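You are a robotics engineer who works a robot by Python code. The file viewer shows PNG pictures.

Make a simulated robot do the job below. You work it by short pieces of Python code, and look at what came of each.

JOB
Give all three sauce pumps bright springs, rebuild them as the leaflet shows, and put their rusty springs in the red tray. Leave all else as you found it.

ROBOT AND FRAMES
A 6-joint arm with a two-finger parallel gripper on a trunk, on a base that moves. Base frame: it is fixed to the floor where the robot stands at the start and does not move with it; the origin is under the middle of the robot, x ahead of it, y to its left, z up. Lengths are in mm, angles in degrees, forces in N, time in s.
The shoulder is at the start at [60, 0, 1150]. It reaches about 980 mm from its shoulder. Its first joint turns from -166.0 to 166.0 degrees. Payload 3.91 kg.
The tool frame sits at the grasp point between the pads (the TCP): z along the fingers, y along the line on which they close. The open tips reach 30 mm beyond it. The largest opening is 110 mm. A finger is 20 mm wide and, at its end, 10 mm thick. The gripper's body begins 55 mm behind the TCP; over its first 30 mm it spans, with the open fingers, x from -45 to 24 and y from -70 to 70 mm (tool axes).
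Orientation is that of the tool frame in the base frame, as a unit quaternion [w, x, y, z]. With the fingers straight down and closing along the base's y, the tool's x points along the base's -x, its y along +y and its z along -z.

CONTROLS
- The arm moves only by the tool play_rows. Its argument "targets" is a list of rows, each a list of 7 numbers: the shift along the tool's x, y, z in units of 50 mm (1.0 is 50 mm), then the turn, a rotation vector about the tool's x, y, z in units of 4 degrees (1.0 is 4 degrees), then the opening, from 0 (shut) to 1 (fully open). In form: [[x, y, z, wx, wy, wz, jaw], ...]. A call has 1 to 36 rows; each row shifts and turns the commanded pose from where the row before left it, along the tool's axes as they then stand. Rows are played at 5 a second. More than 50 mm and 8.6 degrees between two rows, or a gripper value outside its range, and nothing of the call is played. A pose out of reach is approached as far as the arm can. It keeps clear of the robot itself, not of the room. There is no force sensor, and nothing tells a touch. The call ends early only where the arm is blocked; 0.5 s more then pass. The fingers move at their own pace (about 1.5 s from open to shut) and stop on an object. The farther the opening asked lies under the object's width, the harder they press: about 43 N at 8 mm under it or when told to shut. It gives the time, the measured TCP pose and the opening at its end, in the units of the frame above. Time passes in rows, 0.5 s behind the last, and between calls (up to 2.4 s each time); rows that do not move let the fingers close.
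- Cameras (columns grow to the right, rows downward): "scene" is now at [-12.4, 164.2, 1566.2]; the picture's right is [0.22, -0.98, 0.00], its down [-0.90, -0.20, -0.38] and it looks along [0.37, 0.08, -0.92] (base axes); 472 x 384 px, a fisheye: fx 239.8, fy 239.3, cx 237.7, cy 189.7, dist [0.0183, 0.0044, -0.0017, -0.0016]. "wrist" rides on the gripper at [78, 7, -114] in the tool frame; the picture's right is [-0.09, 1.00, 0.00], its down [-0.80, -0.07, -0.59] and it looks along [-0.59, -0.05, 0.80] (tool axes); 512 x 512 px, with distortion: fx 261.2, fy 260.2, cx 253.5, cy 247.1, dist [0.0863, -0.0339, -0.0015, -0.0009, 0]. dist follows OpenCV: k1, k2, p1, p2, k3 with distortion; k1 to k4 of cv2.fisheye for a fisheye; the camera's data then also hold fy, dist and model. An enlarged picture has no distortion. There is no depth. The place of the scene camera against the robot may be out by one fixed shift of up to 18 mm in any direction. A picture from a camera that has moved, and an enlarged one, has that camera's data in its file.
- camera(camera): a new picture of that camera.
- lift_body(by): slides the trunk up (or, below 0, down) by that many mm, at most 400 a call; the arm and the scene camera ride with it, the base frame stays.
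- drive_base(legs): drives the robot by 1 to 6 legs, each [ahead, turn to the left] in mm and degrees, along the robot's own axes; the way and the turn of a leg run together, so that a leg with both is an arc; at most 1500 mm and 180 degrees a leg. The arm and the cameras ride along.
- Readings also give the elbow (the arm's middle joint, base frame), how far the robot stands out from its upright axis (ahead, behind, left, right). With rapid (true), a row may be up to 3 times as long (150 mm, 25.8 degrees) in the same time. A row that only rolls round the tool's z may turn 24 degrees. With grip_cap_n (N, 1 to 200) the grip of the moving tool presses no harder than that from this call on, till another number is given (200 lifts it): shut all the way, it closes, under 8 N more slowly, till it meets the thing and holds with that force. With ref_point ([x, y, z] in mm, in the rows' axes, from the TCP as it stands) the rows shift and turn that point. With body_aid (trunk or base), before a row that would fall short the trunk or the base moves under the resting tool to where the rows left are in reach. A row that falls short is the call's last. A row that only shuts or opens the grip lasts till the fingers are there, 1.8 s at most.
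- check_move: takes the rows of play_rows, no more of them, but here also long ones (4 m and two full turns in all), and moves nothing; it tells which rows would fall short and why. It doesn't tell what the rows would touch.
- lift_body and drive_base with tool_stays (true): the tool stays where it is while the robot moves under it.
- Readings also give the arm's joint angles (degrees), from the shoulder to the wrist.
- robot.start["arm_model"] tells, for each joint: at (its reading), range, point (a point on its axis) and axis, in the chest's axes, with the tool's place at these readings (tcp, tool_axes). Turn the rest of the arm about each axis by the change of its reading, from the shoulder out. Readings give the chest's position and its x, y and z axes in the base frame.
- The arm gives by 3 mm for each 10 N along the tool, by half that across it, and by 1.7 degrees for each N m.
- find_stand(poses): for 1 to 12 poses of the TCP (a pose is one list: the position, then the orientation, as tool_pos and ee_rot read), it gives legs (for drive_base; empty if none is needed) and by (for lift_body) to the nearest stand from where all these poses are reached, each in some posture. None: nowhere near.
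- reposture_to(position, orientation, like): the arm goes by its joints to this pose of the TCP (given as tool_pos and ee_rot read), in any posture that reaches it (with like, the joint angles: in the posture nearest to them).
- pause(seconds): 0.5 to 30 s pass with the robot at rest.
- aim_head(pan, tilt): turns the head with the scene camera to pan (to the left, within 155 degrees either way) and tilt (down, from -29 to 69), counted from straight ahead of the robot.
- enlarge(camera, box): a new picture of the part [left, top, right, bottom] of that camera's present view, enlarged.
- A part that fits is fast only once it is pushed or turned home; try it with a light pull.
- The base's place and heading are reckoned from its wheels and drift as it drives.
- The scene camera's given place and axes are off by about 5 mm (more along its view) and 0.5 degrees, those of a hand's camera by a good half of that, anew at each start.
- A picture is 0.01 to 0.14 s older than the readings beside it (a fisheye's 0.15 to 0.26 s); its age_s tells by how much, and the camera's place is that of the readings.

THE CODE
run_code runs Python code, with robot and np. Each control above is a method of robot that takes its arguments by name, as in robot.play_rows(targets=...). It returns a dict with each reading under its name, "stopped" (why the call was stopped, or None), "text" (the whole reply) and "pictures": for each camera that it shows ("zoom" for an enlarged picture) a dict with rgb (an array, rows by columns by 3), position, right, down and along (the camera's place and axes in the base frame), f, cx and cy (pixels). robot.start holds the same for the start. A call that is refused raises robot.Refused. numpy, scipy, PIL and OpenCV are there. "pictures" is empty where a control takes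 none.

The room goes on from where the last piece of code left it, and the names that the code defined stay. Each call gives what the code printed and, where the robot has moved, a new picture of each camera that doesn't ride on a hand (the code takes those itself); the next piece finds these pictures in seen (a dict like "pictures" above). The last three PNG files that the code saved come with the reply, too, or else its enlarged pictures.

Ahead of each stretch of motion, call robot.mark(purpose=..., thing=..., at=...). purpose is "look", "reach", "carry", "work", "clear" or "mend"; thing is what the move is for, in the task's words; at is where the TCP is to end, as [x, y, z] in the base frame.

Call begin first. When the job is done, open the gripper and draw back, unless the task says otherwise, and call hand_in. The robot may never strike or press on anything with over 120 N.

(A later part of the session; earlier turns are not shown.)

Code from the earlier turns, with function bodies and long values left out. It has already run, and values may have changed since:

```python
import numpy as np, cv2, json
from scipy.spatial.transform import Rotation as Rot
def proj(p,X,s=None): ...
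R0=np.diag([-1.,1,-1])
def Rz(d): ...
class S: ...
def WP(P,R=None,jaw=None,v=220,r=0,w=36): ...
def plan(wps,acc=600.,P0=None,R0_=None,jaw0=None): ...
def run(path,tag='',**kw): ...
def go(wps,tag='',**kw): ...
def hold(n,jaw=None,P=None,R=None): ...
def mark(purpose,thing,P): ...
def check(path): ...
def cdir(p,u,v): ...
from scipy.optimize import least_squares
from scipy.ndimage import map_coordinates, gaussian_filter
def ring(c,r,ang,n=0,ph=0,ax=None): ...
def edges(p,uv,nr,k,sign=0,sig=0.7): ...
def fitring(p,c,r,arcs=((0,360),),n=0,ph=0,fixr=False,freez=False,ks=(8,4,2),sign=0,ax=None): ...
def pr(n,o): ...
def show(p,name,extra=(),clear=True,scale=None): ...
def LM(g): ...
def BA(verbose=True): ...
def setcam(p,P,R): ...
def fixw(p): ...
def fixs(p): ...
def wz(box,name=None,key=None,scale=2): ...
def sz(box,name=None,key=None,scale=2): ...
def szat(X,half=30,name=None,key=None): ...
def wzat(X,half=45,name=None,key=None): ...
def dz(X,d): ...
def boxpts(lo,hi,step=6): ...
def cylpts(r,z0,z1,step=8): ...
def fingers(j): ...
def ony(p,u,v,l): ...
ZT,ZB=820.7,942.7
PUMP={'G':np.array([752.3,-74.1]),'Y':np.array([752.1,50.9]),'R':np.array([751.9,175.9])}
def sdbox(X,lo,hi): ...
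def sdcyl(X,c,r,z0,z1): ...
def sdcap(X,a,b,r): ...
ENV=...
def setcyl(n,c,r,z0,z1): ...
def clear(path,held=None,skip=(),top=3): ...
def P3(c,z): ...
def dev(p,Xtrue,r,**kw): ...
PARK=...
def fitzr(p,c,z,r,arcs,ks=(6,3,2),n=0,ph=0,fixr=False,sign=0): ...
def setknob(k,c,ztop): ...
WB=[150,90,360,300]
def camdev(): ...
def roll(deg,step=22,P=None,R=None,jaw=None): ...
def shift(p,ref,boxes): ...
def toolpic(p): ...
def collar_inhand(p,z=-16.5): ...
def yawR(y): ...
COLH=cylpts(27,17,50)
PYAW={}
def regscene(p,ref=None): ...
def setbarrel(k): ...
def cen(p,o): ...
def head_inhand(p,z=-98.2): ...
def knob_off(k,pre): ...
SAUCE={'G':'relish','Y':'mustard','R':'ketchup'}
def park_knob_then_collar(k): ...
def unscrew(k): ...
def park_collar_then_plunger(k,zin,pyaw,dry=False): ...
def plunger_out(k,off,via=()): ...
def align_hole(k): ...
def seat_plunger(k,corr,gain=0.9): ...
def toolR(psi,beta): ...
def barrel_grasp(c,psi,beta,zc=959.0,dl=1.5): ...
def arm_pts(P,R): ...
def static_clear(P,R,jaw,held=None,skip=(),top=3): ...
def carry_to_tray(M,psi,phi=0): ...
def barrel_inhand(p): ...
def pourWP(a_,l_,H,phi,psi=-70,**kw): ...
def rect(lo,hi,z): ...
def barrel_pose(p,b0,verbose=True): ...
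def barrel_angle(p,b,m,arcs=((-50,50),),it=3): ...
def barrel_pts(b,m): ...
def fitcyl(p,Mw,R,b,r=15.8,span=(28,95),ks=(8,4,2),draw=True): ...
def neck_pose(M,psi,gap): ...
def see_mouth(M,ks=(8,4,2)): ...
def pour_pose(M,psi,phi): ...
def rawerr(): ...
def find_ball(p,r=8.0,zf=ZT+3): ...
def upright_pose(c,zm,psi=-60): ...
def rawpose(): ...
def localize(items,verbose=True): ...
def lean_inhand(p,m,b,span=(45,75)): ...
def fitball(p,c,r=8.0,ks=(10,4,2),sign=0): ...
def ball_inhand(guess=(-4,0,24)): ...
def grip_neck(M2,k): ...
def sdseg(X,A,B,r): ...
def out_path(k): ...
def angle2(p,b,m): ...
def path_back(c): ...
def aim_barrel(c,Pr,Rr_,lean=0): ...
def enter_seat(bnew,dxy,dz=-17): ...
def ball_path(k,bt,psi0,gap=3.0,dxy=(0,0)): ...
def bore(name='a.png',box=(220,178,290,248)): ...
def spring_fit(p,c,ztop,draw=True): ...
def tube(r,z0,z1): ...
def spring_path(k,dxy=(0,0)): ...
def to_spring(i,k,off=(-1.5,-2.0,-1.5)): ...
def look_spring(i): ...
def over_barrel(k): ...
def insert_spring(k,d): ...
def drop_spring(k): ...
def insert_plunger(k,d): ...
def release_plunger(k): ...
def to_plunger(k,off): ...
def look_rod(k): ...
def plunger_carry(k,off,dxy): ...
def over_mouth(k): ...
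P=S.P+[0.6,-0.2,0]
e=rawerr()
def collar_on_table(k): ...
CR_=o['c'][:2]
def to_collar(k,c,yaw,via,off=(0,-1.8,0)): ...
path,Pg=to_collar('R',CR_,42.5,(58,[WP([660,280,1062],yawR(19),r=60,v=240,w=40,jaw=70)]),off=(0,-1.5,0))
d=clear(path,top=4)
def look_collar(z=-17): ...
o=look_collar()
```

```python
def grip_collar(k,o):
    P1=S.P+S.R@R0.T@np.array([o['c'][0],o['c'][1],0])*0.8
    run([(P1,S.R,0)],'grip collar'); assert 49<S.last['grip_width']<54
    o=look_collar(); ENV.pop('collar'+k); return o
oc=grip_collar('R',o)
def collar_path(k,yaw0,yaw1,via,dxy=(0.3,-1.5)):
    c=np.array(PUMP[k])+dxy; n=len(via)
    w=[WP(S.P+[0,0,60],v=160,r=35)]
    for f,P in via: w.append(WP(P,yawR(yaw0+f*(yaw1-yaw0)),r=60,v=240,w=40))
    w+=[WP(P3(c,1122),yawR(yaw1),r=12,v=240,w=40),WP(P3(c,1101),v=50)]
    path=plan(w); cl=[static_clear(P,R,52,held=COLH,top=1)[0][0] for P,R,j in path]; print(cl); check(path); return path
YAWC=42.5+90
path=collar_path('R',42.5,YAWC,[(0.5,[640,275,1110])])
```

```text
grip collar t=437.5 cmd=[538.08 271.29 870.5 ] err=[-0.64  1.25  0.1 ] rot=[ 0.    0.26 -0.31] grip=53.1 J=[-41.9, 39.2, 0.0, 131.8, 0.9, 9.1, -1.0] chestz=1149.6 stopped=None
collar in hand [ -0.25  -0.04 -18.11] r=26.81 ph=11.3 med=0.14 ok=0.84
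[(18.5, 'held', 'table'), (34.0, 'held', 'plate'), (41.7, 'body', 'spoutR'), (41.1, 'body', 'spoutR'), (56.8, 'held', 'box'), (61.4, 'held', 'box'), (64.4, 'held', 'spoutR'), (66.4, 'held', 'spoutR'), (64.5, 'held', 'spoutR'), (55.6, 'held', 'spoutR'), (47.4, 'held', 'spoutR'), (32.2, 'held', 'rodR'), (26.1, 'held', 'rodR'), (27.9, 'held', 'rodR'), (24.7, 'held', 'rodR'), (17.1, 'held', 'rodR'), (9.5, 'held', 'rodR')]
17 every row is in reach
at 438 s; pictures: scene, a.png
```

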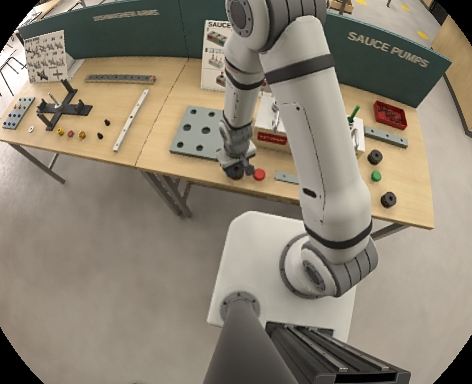

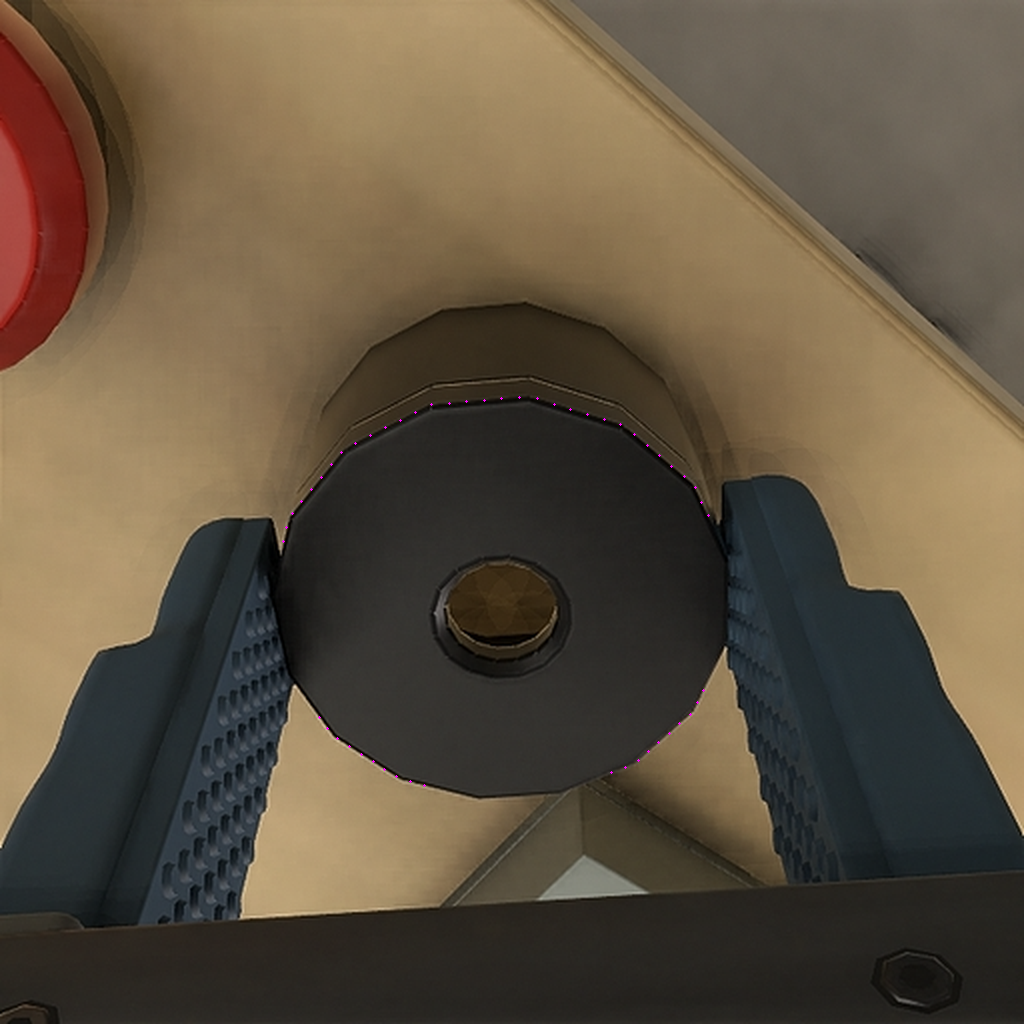

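```python
def collar_path(k,yaw0,yaw1,via,dxy=(0.3,-1.5)):
    c=np.array(PUMP[k])+dxy
    w=[WP(S.P+[0,0,60],v=160,r=35)]
    for f,P in via: w.append(WP(P,yawR(yaw0+f*(yaw1-yaw0)),r=60,v=240,w=40))
    w+=[WP(P3(c,1122),yawR(yaw1),r=12,v=240,w=40),WP(P3(c,1100),v=70),WP(P3(c,1074),v=60)]
    path=plan(w); cl=[static_clear(P,R,52,held=COLH,top=1)[0][0] for P,R,j in path]; print(cl); check(path); return path
def yawnow(): 
    x=S.R@R0.T; return np.degrees(np.arctan2(x[1,0],x[0,0]))
def aim_collar(k):
    y=yawnow(); p=wz([190,100,320,230])
    o=fitring(p,P3(S.P[:2],957.5),20.5,arcs=((y+180-48,y+180+48),),ks=(24,8,2),fixr=True,sign=-1); pr('flange',o)
    show(p,'a.png',extra=[ring(P3(S.P[:2],972.7),16,np.arange(0,360,6.))]); print('flange-TCP',o['c'][:2]-S.P[:2])
    p2=wz([232,192,278,238]); im=p2['rgb'].astype(float); p2['rgb']=(255*(im/255)**0.6).astype(np.uint8)
    show(p2,'b.png',extra=[ring(P3(S.P[:2],1043.5),4.7,np.arange(0,360,6.)),ring(P3(S.P[:2],1042),6.2,np.arange(0,360,6.))])
    return o['c'][:2]-S.P[:2]
path=collar_path('R',42.5,YAWC,[(0.5,[640,275,1110])])
mark('carry','collar of the ketchup pump',P3(PUMP['R'],1004))
run(path,'collar over R'); print(rawerr())
dd=aim_collar('R')
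```

```text
[(19.5, 'held', 'table'), (35.5, 'held', 'plate'), (41.0, 'body', 'spoutR'), (42.1, 'body', 'spoutR'), (56.0, 'held', 'box'), (64.2, 'held', 'spoutR'), (64.8, 'held', 'spoutR'), (66.4, 'held', 'spoutR'), (62.5, 'held', 'spoutR'), (52.1, 'held', 'spoutR'), (43.2, 'held', 'rodR'), (27.0, 'held', 'rodR'), (27.1, 'held', 'rodR'), (26.6, 'held', 'rodR'), (16.9, 'held', 'rodR'), (6.3, 'held', 'rodR'), (5.8, 'held', 'rodR'), (5.8, 'held', 'rodR')]
18 every row is in reach
collar over R t=441.6 cmd=[ 752.2  174.4 1074. ] err=[-0.55  2.75  0.5 ] rot=[ 0.4   0.1  -0.02] grip=53.1 J=[-17.3, 26.5, 0.0, 104.2, 0.4, 49.2, -115.3] chestz=1149.6 stopped=None
(array([-2.06,  0.19,  0.4 ]), array([ 0.31,  0.06, -0.11]))
flange [752.29 173.54 957.5 ] r=20.50 ph=0.0 med=0.25 ok=1.00
flange-TCP [ 0.09 -0.86]
at 442 s; pictures: scene, a.png, b.png
```

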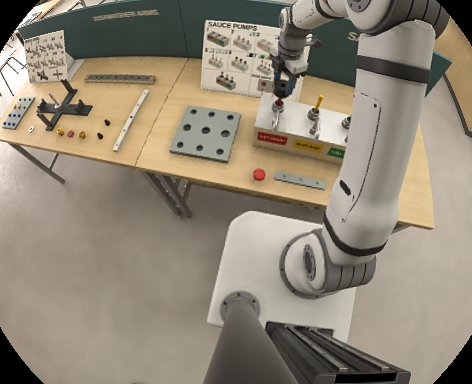

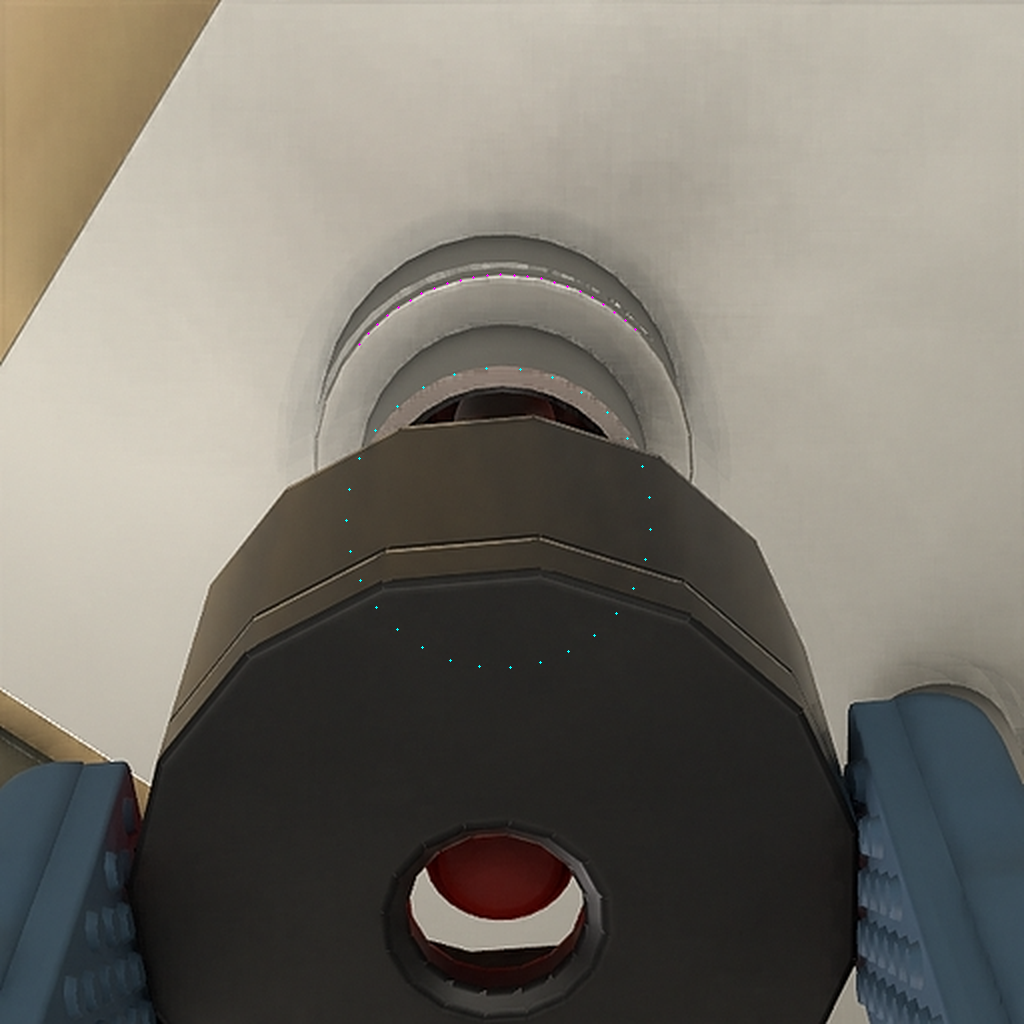

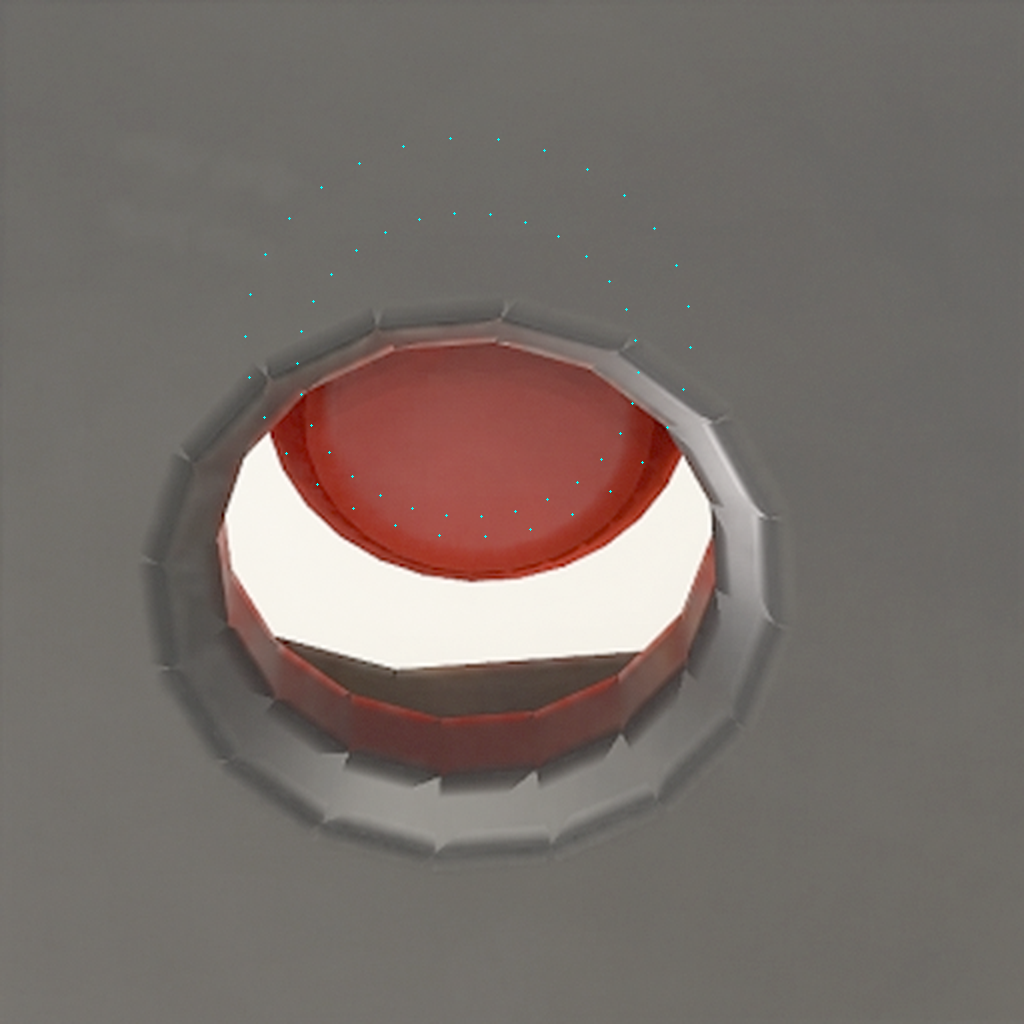

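```python
P=S.P+[-0.4,0.4,0]
go([WP(P3(P,1071),v=20,r=1),WP(P3(P,1056),v=25)],'over rod'); print(rawerr())
p=wz([190,100,320,270]); show(p,'a.png',extra=[ring(P3(S.P[:2],1043.5),5.95,np.arange(0,360,6.))])
y=yawnow(); o=fitring(p,P3(S.P[:2],957.5),20.5,arcs=((y+180-40,y+180+40),),ks=(16,6,2),fixr=True,sign=-1); pr('flange',o); print(o['c'][:2]-S.P[:2])
```

```text
over rod t=442.7 cmd=[ 751.8  174.8 1056. ] err=[1.16 1.75 1.4 ] rot=[ 0.4   0.1  -0.02] grip=53.1 J=[-17.3, 27.9, 0.0, 105.0, 0.4, 47.0, -115.3] chestz=1149.6 stopped=None
(array([-0.72,  0.25,  1.3 ]), array([ 0.38,  0.06, -0.14]))
flange [751.76 173.4  957.5 ] r=20.50 ph=0.0 med=0.13 ok=1.00
[-0.04 -1.4 ]
at 443 s; pictures: scene, a.png
```

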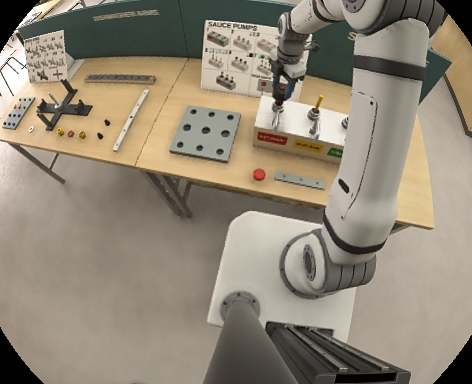

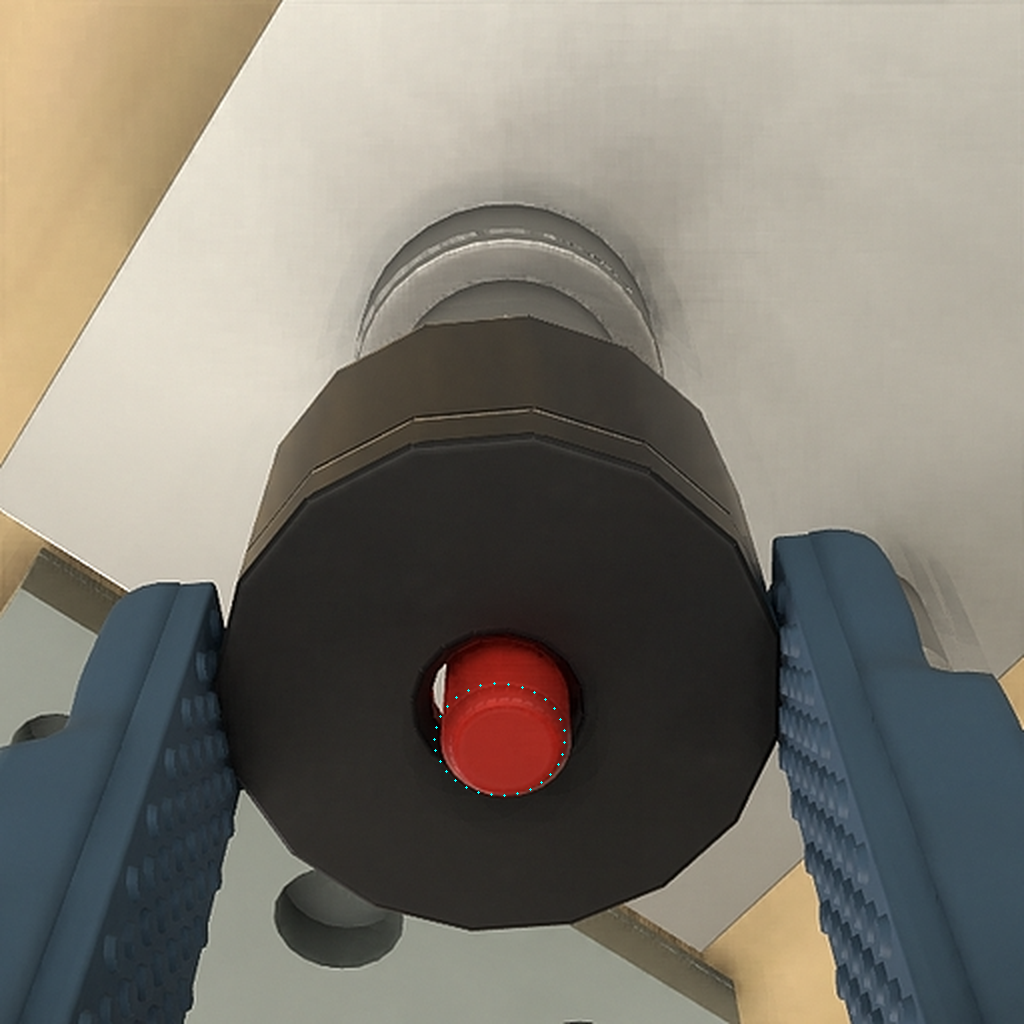

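```python
P=S.P+[-0.1,-1.0,0]
go([WP(P3(P,1014),v=70),WP(P3(P,1002.5),v=20)],'collar down'); print(rawerr())
def collar_height(k,name='a.png'):
    ps=regscene(szat(P3(PUMP[k],975),18)); c=np.array(PUMP[k]); d=ps['position'][:2]-c; th=np.degrees(np.arctan2(d[1],d[0]))
    show(ps,name,extra=[ring(P3(c,979.3),26.6,np.arange(0,360,4.)),ring(P3(c,946.6),26.6,np.arange(th-90,th+90,4.)),ring(P3(c,954.1),26.6,np.arange(th-90,th+90,4.))]); return ps
ps=collar_height('R')
p=wz(WB); q,o=collar_inhand(p,-18); show(q,'b.png')
```

```text
collar down t=444.3 cmd=[ 751.7  173.8 1002.5] err=[1.64 3.53 2.2 ] rot=[ 0.4   0.1  -0.02] grip=53.1 J=[-17.3, 32.9, 0.0, 106.5, 0.4, 40.6, -115.4] chestz=1150.7 stopped=None
(array([ 0.28, -0.53,  3.5 ]), array([ 0.3 ,  0.09, -0.13]))
collar in hand [ -0.13  -0.05 -18.55] r=26.81 ph=11.2 med=0.05 ok=1.00
at 444 s; pictures: scene, a.png, b.png
```

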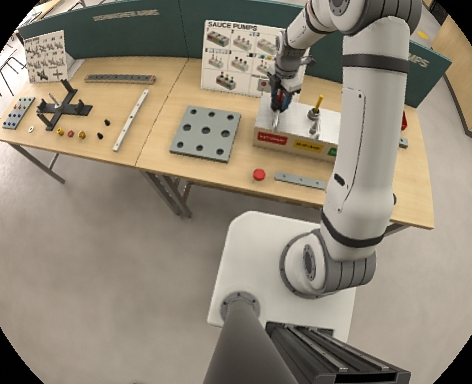

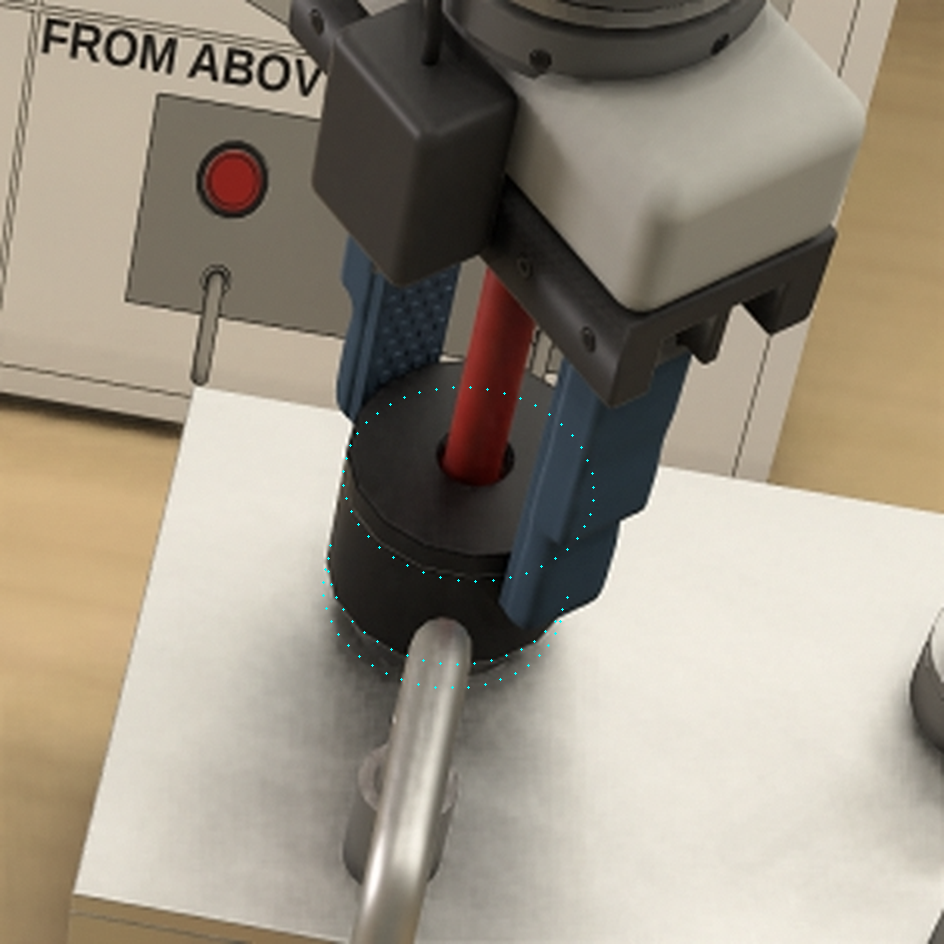

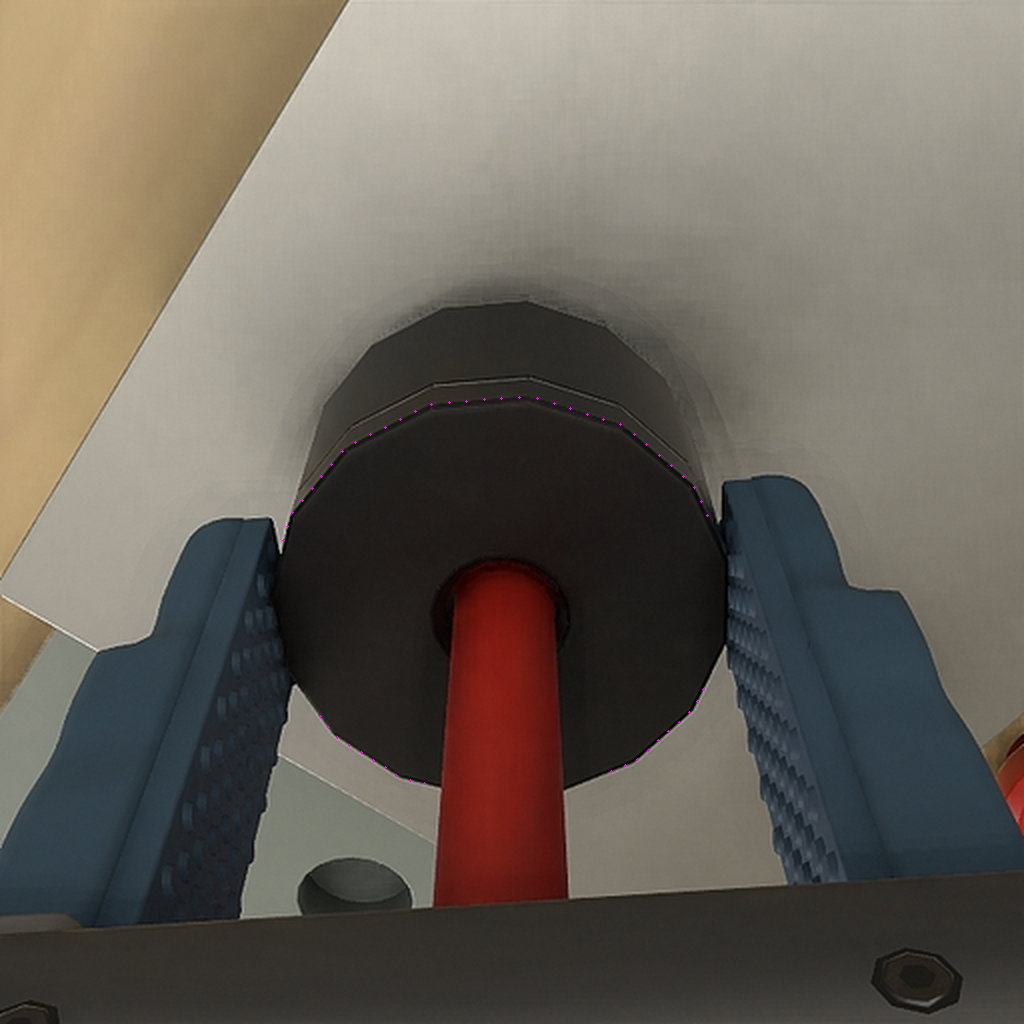

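```python
def collar_z(k,z0,name='a.png',ph=None):
    """height of the collar's top from the scene picture: far top edge and near bottom edge, centre fixed"""
    ps=regscene(szat(P3(PUMP[k],975),18)); c=np.array(PUMP[k]); d=ps['position'][:2]-c; th=np.degrees(np.arctan2(d[1],d[0]))
    ph=(yawnow()+11.25) if ph is None else ph; y=yawnow(); out=[]
    for nm,dz_,ang in (('far top',0,np.arange(th+180-60,th+180+60,2.)),('near bottom',-32.7,np.arange(th-60,th+60,2.))):
        z=z0
        for kk in (10,4,2):
            f=lambda z,a: proj(ps,ring(P3(c,z+dz_),26.81,a,16,ph),1)
            uv=f(z,ang); t=f(z,ang+.05)-f(z,ang-.05); nr=np.stack([t[:,1],-t[:,0]],1); nr/=np.linalg.norm(nr,axis=1)[:,None]
            nr*=np.sign(((uv-proj(ps,P3(c,z+dz_),1))*nr).sum(1))[:,None]
            E,ok=edges(ps,uv,nr,kk,1)
            im=ps['rgb'].astype(float).mean(2); I=E-3*nr; dark=map_coordinates(im,[I[:,1],I[:,0]],order=1)<75; ok&=dark
            if ok.sum()<6: z=np.nan; break
            s=least_squares(lambda y_:((f(y_[0],ang)-E)*nr).sum(1)[ok],[z],loss='cauchy',f_scale=.4); z=s.x[0]
        if np.isfinite(z): ps.setdefault('draw',[]).append(f(z,ang)); print(' %s: top z %.2f (med %.2f n %d)'%(nm,z,np.median(abs(s.fun)),ok.sum()))
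        out.append(z)
    show(ps,name); print(' reg',ps['reg']); return out
collar_z('R',987,'b.png')
mark('work','collar of the ketchup pump',P3(PUMP['R'],997))
run(roll(-270),'screw 1'); print(rawerr())
collar_z('R',985.5)
```

```text
far top: top z 987.20 (med 0.53 n 29)
 near bottom: top z 986.87 (med 0.25 n 45)
 reg (array([-0.25,  1.65]), 3)
screw 1 t=447.5 cmd=[ 751.7  173.8 1002.5] err=[ 1.07  0.8  -0.3 ] rot=[ 0.1   0.05 -0.17] grip=53.1 J=[-17.3, 32.9, 0.0, 106.7, 0.1, 40.4, 155.0] chestz=1151.1 stopped=None
(array([0.63, 2.15, 1.1 ]), array([ 0.12,  0.  , -0.06]))
 far top: top z 985.35 (med 0.39 n 34)
 near bottom: top z 984.86 (med 0.25 n 44)
 reg (array([0.05, 1.55]), 3)
at 447 s; pictures: scene, b.png, a.png
```

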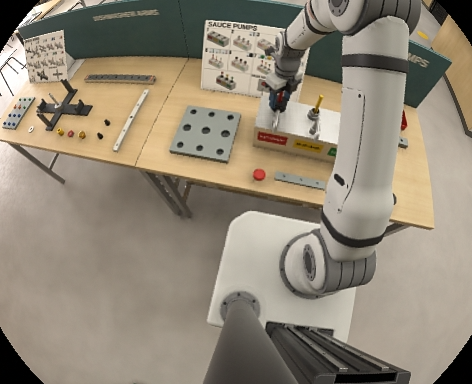

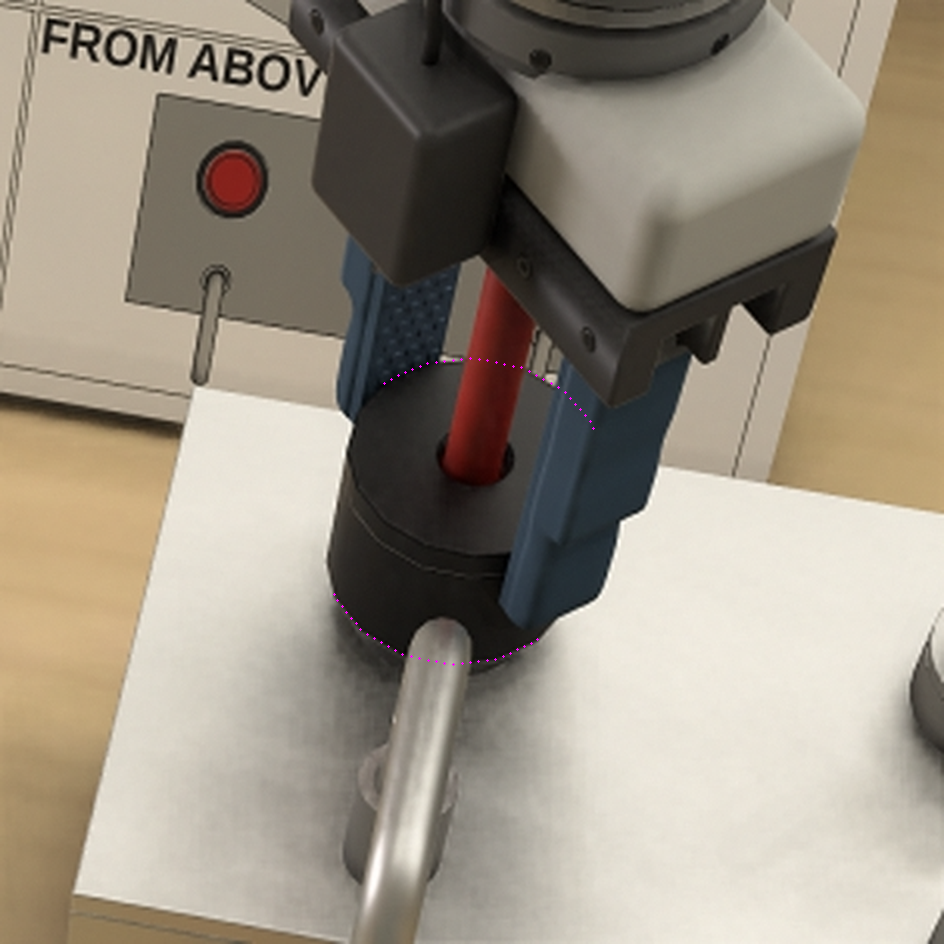

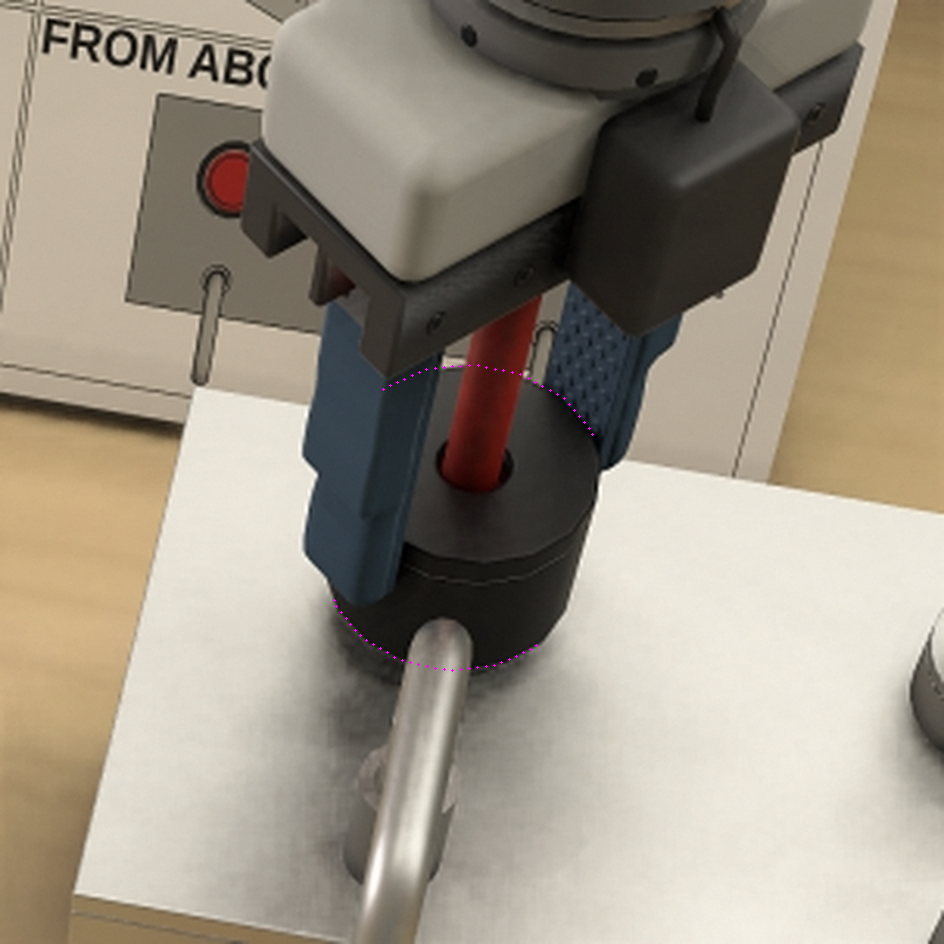

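```python
def stroke(deg,dz=0,P=None,R=None,jaw=None,step=23.5):
    P=S.P if P is None else np.array(P,float); R=S.R if R is None else R; jaw=S.jaw if jaw is None else jaw; sg=np.sign(deg)
    n=int(np.ceil((abs(deg)-16.6)/step)); an=np.r_[8.3,8.3+(abs(deg)-16.6)*np.arange(1,n+1)/n,abs(deg)]; zz=np.r_[[dz*.6]*(n+1),dz]
    return [(P+[0,0,z],Rz(sg*a)@R,jaw) for a,z in zip(an,zz)]
def restroke(back,deg,tag):
    path=hold(1,64); path+=stroke(back,0,jaw=64); P,R,_=path[-1]; path+=[(P,R,0)]; path+=stroke(-deg,-deg*2.5/360,P,R,0)
    run(path,tag); print(rawerr(),'yaw',yawnow())
restroke(292.5,292.5,'screw 2'); collar_z('R',983,'b.png')
restroke(292.5,292.5,'screw 3'); collar_z('R',981)
```

```text
screw 2 t=455.0 cmd=[ 751.7   173.8  1000.47] err=[ 0.54  0.31 -1.67] rot=[-0.1  -0.05 -0.2 ] grip=53.1 J=[-17.3, 33.1, 0.0, 107.0, -0.1, 39.8, 155.3] chestz=1151.1 stopped=None
(array([ 0.24, -1.05, -0.27]), array([-0.03, -0.08, -0.15])) yaw -137.49999999999997
 far top: top z 983.35 (med 0.25 n 32)
 near bottom: top z 983.02 (med 0.28 n 45)
 reg (array([-0.25,  1.65]), 3)
screw 3 t=462.6 cmd=[751.7  173.8  998.44] err=[-1.15  0.74 -0.54] rot=[-0.05  0.1  -0.17] grip=52.2 J=[-17.3, 33.4, 0.0, 106.8, -0.1, 39.9, 155.2] chestz=1151.1 stopped=None
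(array([-0.22, -0.72,  1.26]), array([-0.19,  0.13,  0.  ])) yaw -137.49999999999997
 far top: top z 981.33 (med 0.40 n 43)
 near bottom: top z 980.85 (med 0.26 n 45)
 reg (array([-0.55,  1.45]), 3)
at 463 s; pictures: scene, b.png, a.png
```

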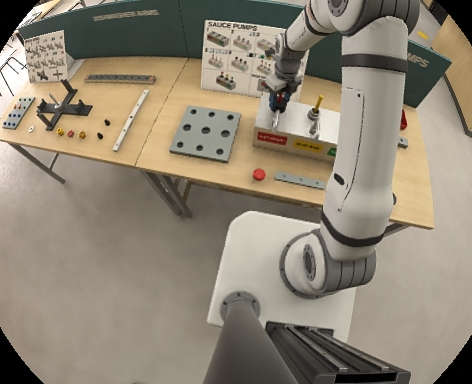

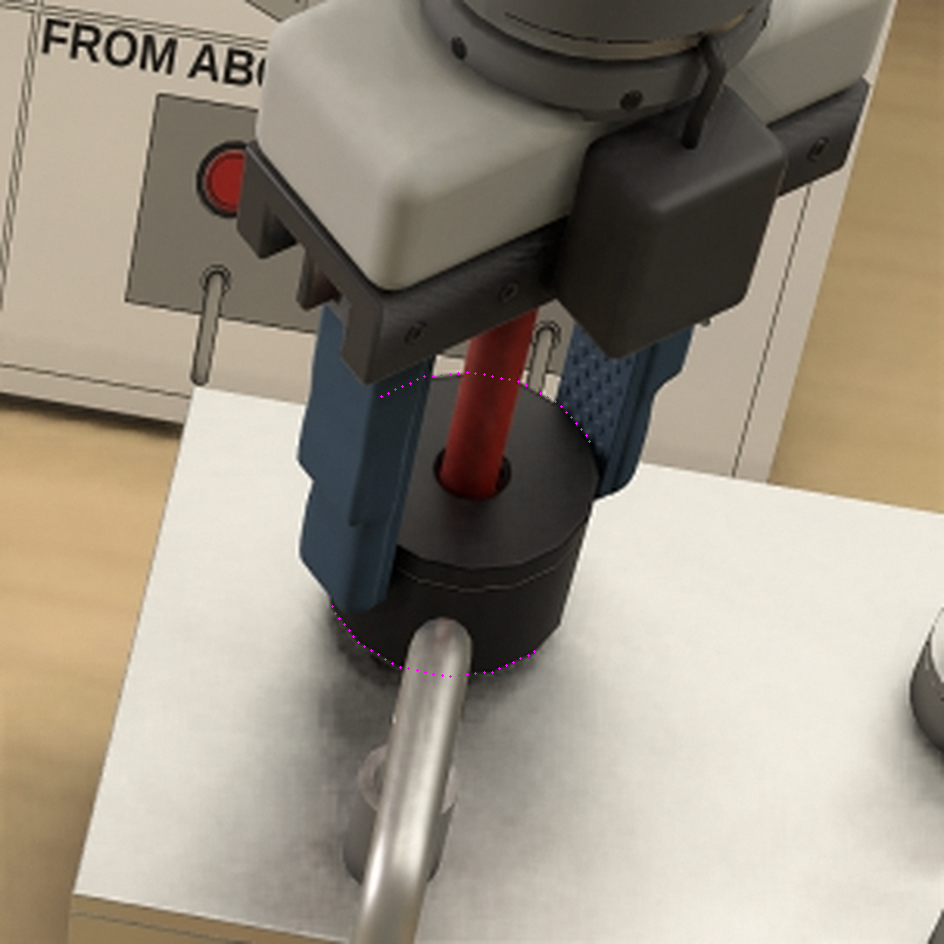

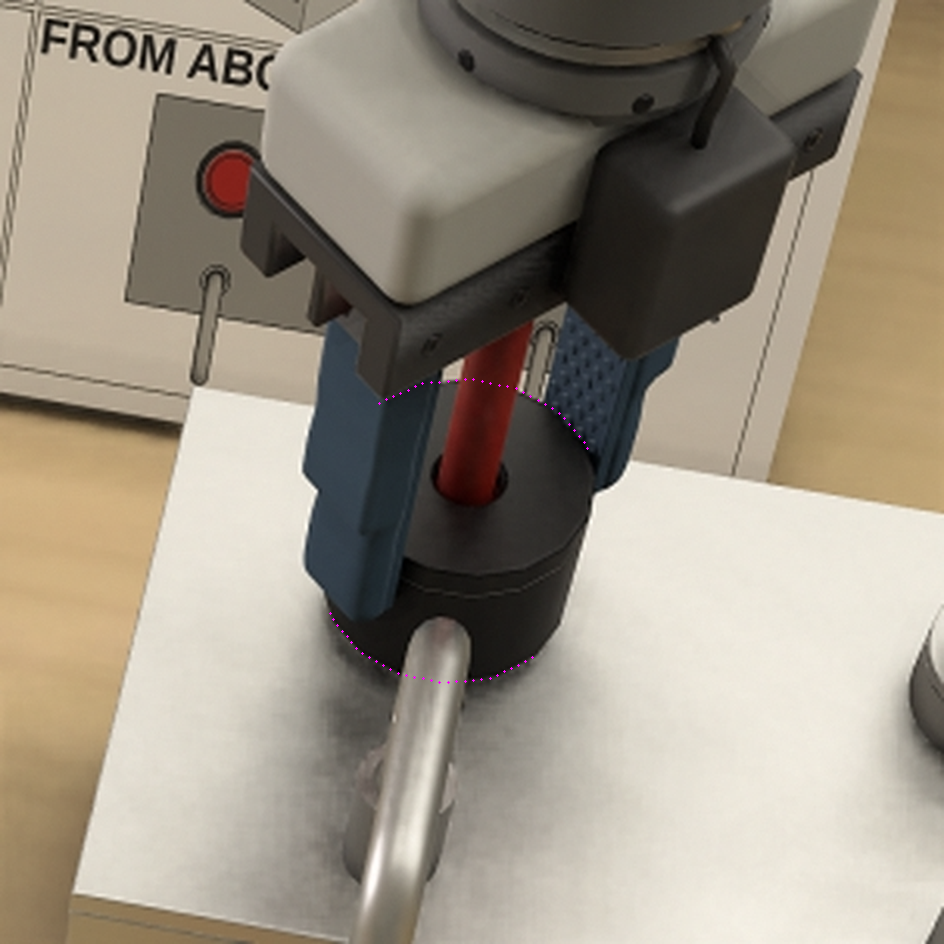

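```python
def yawerr():
    e=rawerr()[1][2]; m=np.degrees(Rot.from_matrix(S.Rm@S.R.T).as_rotvec())[2]; return (e+m)/2
restroke(292.5,215,'screw 4'); print('yaw error',yawerr()); collar_z('R',979.6)
p=wz(WB); q,o=collar_inhand(p,-17.5); show(q,'b.png')
```

```text
screw 4 t=469.4 cmd=[751.7  173.8  996.94] err=[ 1.63  1.7  -1.24] rot=[ 0.16 -0.2   0.39] grip=51.7 J=[-17.3, 33.5, 0.0, 106.9, 0.1, 39.4, 76.9] chestz=1151.2 stopped=None
(array([-0.26, -0.28,  0.56]), array([ 0.08, -0.12,  0.4 ])) yaw -59.99999999999994
yaw error 0.39696924330335703
 far top: top z 980.61 (med 0.91 n 33)
 near bottom: top z 979.08 (med 0.27 n 44)
 reg (array([-0.65,  1.75]), 3)
collar in hand [ -0.29  -0.15 -18.6 ] r=26.81 ph=10.3 med=0.17 ok=0.84
at 469 s; pictures: scene, a.png, b.png
```

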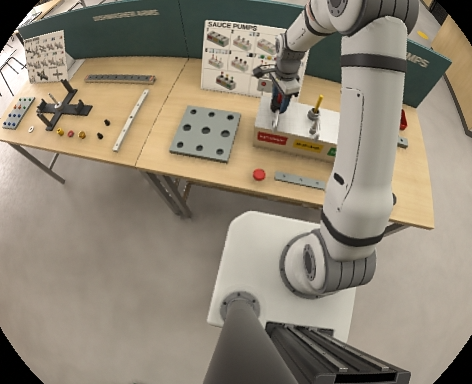

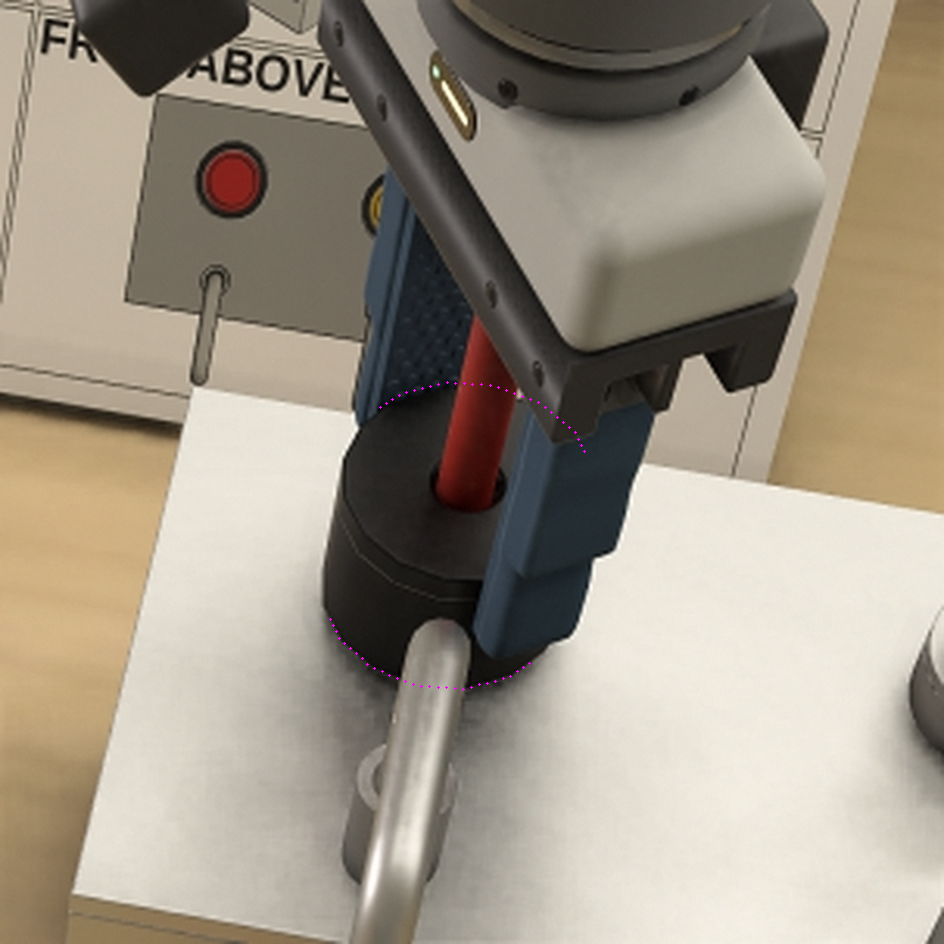

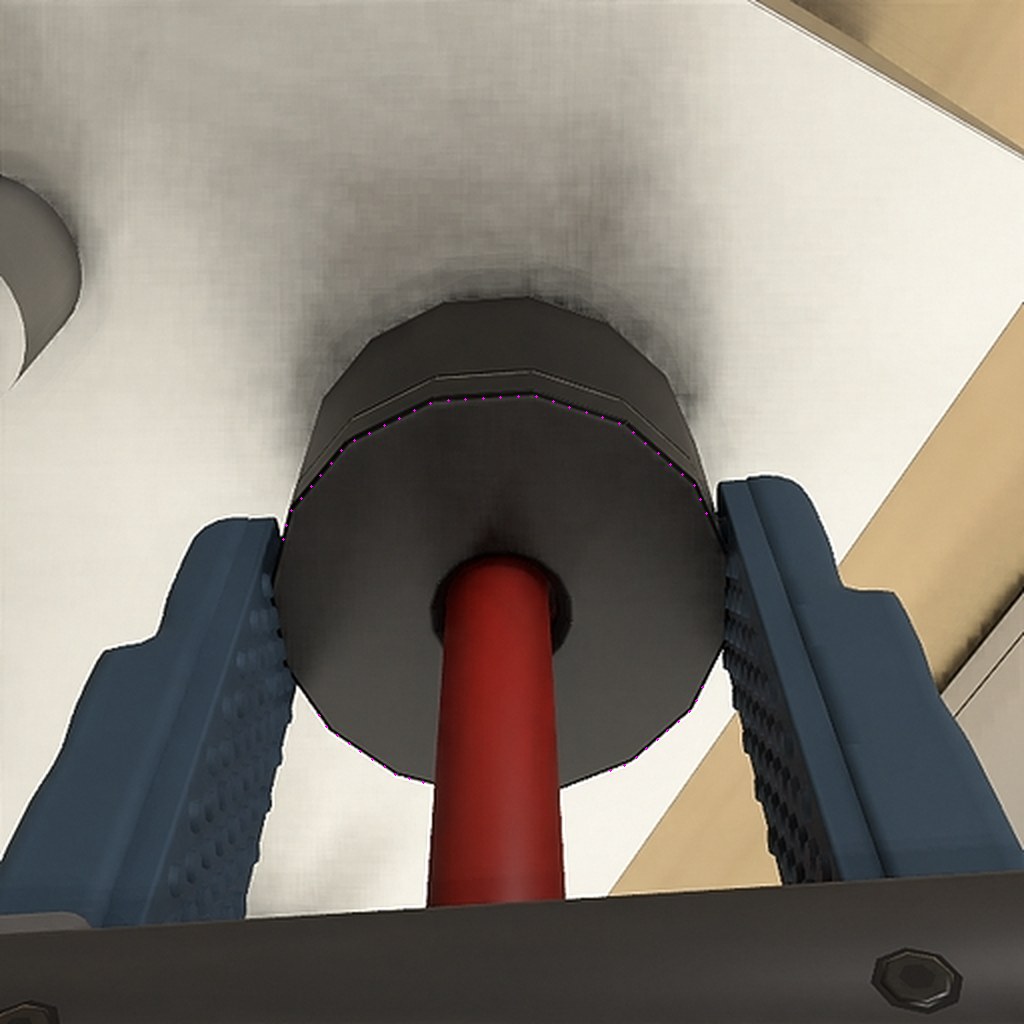

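```python
def tighten(k,step=8,nmax=6,lim=1.8):
    for i in range(nmax):
        run([(S.P,Rz(-step/2)@S.R,0),(S.P,Rz(-step)@S.R,0)],'tighten'); e=yawerr()
        p=wz(WB); q,o=collar_inhand(p,-18); print('   yaw %.1f error %.2f phase %.1f'%(yawnow(),e,o['ph']))
        if e>lim or abs(o['ph']-11)>3: break
    return e
tighten('R',nmax=3); collar_z('R',979.3)
```

```text
tighten t=470.2 cmd=[751.7  173.8  996.94] err=[ 1.43  1.67 -1.34] rot=[ 0.14 -0.21  0.44] grip=51.7 J=[-17.3, 33.5, 0.0, 107.0, 0.1, 39.3, 84.9] chestz=1151.1 stopped=None
collar in hand [ -0.29  -0.15 -18.61] r=26.81 ph=10.6 med=0.20 ok=0.86
   yaw -68.0 error 0.40 phase 10.6
tighten t=470.9 cmd=[751.7  173.8  996.94] err=[ 1.62  3.02 -1.14] rot=[-0.16 -0.03  2.33] grip=52.6 J=[-17.4, 33.6, 0.0, 106.7, -0.1, 39.7, 91.3] chestz=1151.1 stopped=None
collar in hand [  0.96   0.02 -18.9 ] r=26.81 ph=12.8 med=0.15 ok=0.81
   yaw -76.0 error 2.29 phase 12.8
 far top: top z 979.83 (med 0.51 n 26)
 near bottom: top z 979.19 (med 0.37 n 44)
 reg (array([-0.55,  1.75]), 3)
at 471 s; pictures: scene, a.png
```

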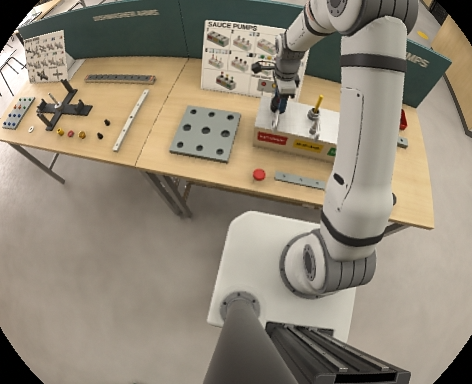

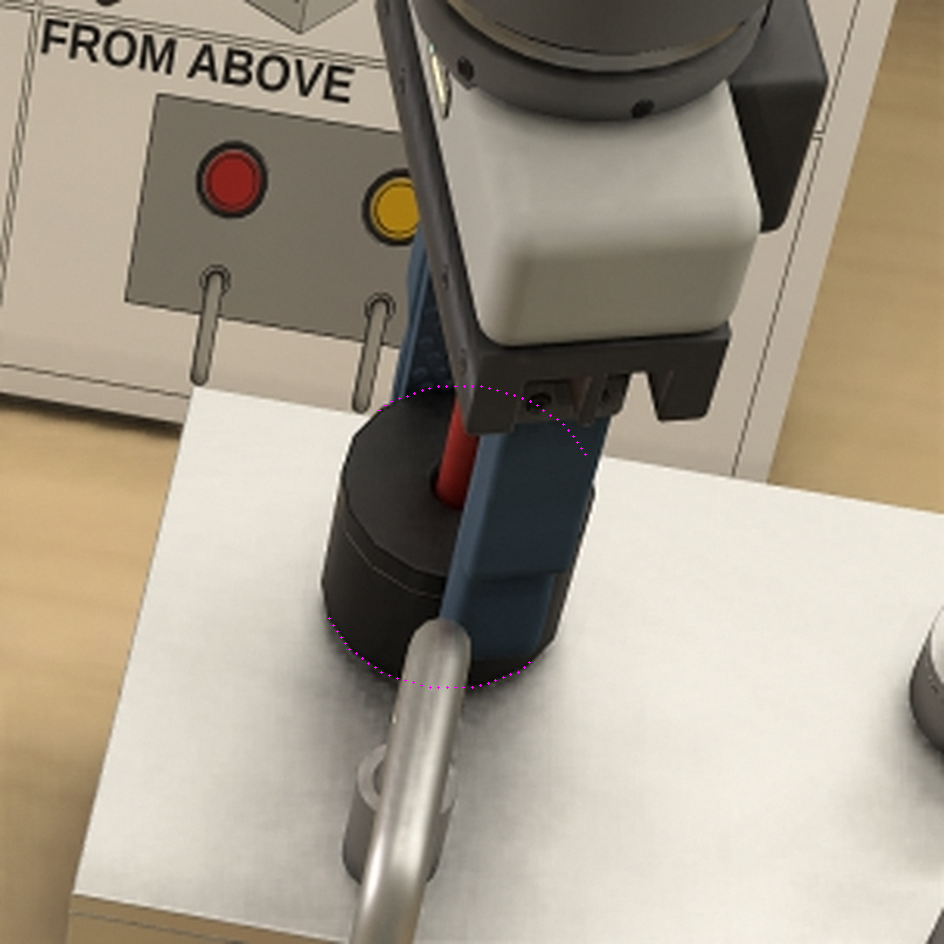

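```python
def collar_done(k):
    mark('clear','collar of the %s pump'%SAUCE[k],S.P)
    run(hold(1,68),'release'); setcyl('collar'+k,PUMP[k],26.8,ZB,979.3)
    p=wz(WB); q,o=collar_inhand(p,-18); show(q,'b.png'); print('vertex yaw',(yawnow()+o['ph'])%22.5)
collar_done('R')
Pg=P3(PARK['collarY'],870.)+[0,-1.5,0]
path=plan([WP(S.P+[0,0,104],r=22,v=220),WP([640,-120,1095],yawR(-32),r=90,v=240,w=40,jaw=70),WP(Pg+[0,0,75],yawR(0),r=40,v=240,w=40),WP(Pg+[0,0,10],v=130),WP(Pg,v=60)])
clear(path,top=6); check(path); print([static_clear(P,R,j,top=1) for P,R,j in path[::2]])
```

```text
release t=471.7 cmd=[751.7  173.8  996.94] err=[ 0.12  2.27 -0.14] rot=[-0.1   0.06  0.31] grip=68.2 J=[-17.4, 33.6, 0.0, 106.9, 0.0, 39.6, 93.3] chestz=1151.1 stopped=None
collar in hand [  0.96   0.93 -18.42] r=26.81 ph=15.0 med=0.15 ok=0.88
vertex yaw 6.5246048997897645
rows 19 clear: [(('fing', 'collarR'), np.float64(6.5), 0), (('fing', 'collarY'), np.float64(6.6), 17), (('fing', 'spoutR'), np.float64(11.9), 0), (('fing', 'barrelR'), np.float64(18.0), 0), (('body', 'rodR'), np.float64(18.0), 0), (('fing', 'table'), np.float64(19.3), 18)]
19 every row is in reach
[([(9.4, 'fing', 'collarR')], 521, 48), ([(32.0, 'fing', 'rodR')], 535, 58), ([(45.1, 'fing', 'spoutY')], 491, 55), ([(38.9, 'fing', 'rodY')], 454, 52), ([(37.8, 'fing', 'spoutG')], 433, 50), ([(35.1, 'fing', 'spoutG')], 420, 45), ([(75.1, 'fing', 'box')], 416, 37), ([(64.1, 'fing', 'collarY')], 430, 31), ([(19.3, 'fing', 'collarY')], 436, 25), ([(6.6, 'fing', 'collarY')], 440, 22)]
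at 472 s; pictures: scene, b.png
```

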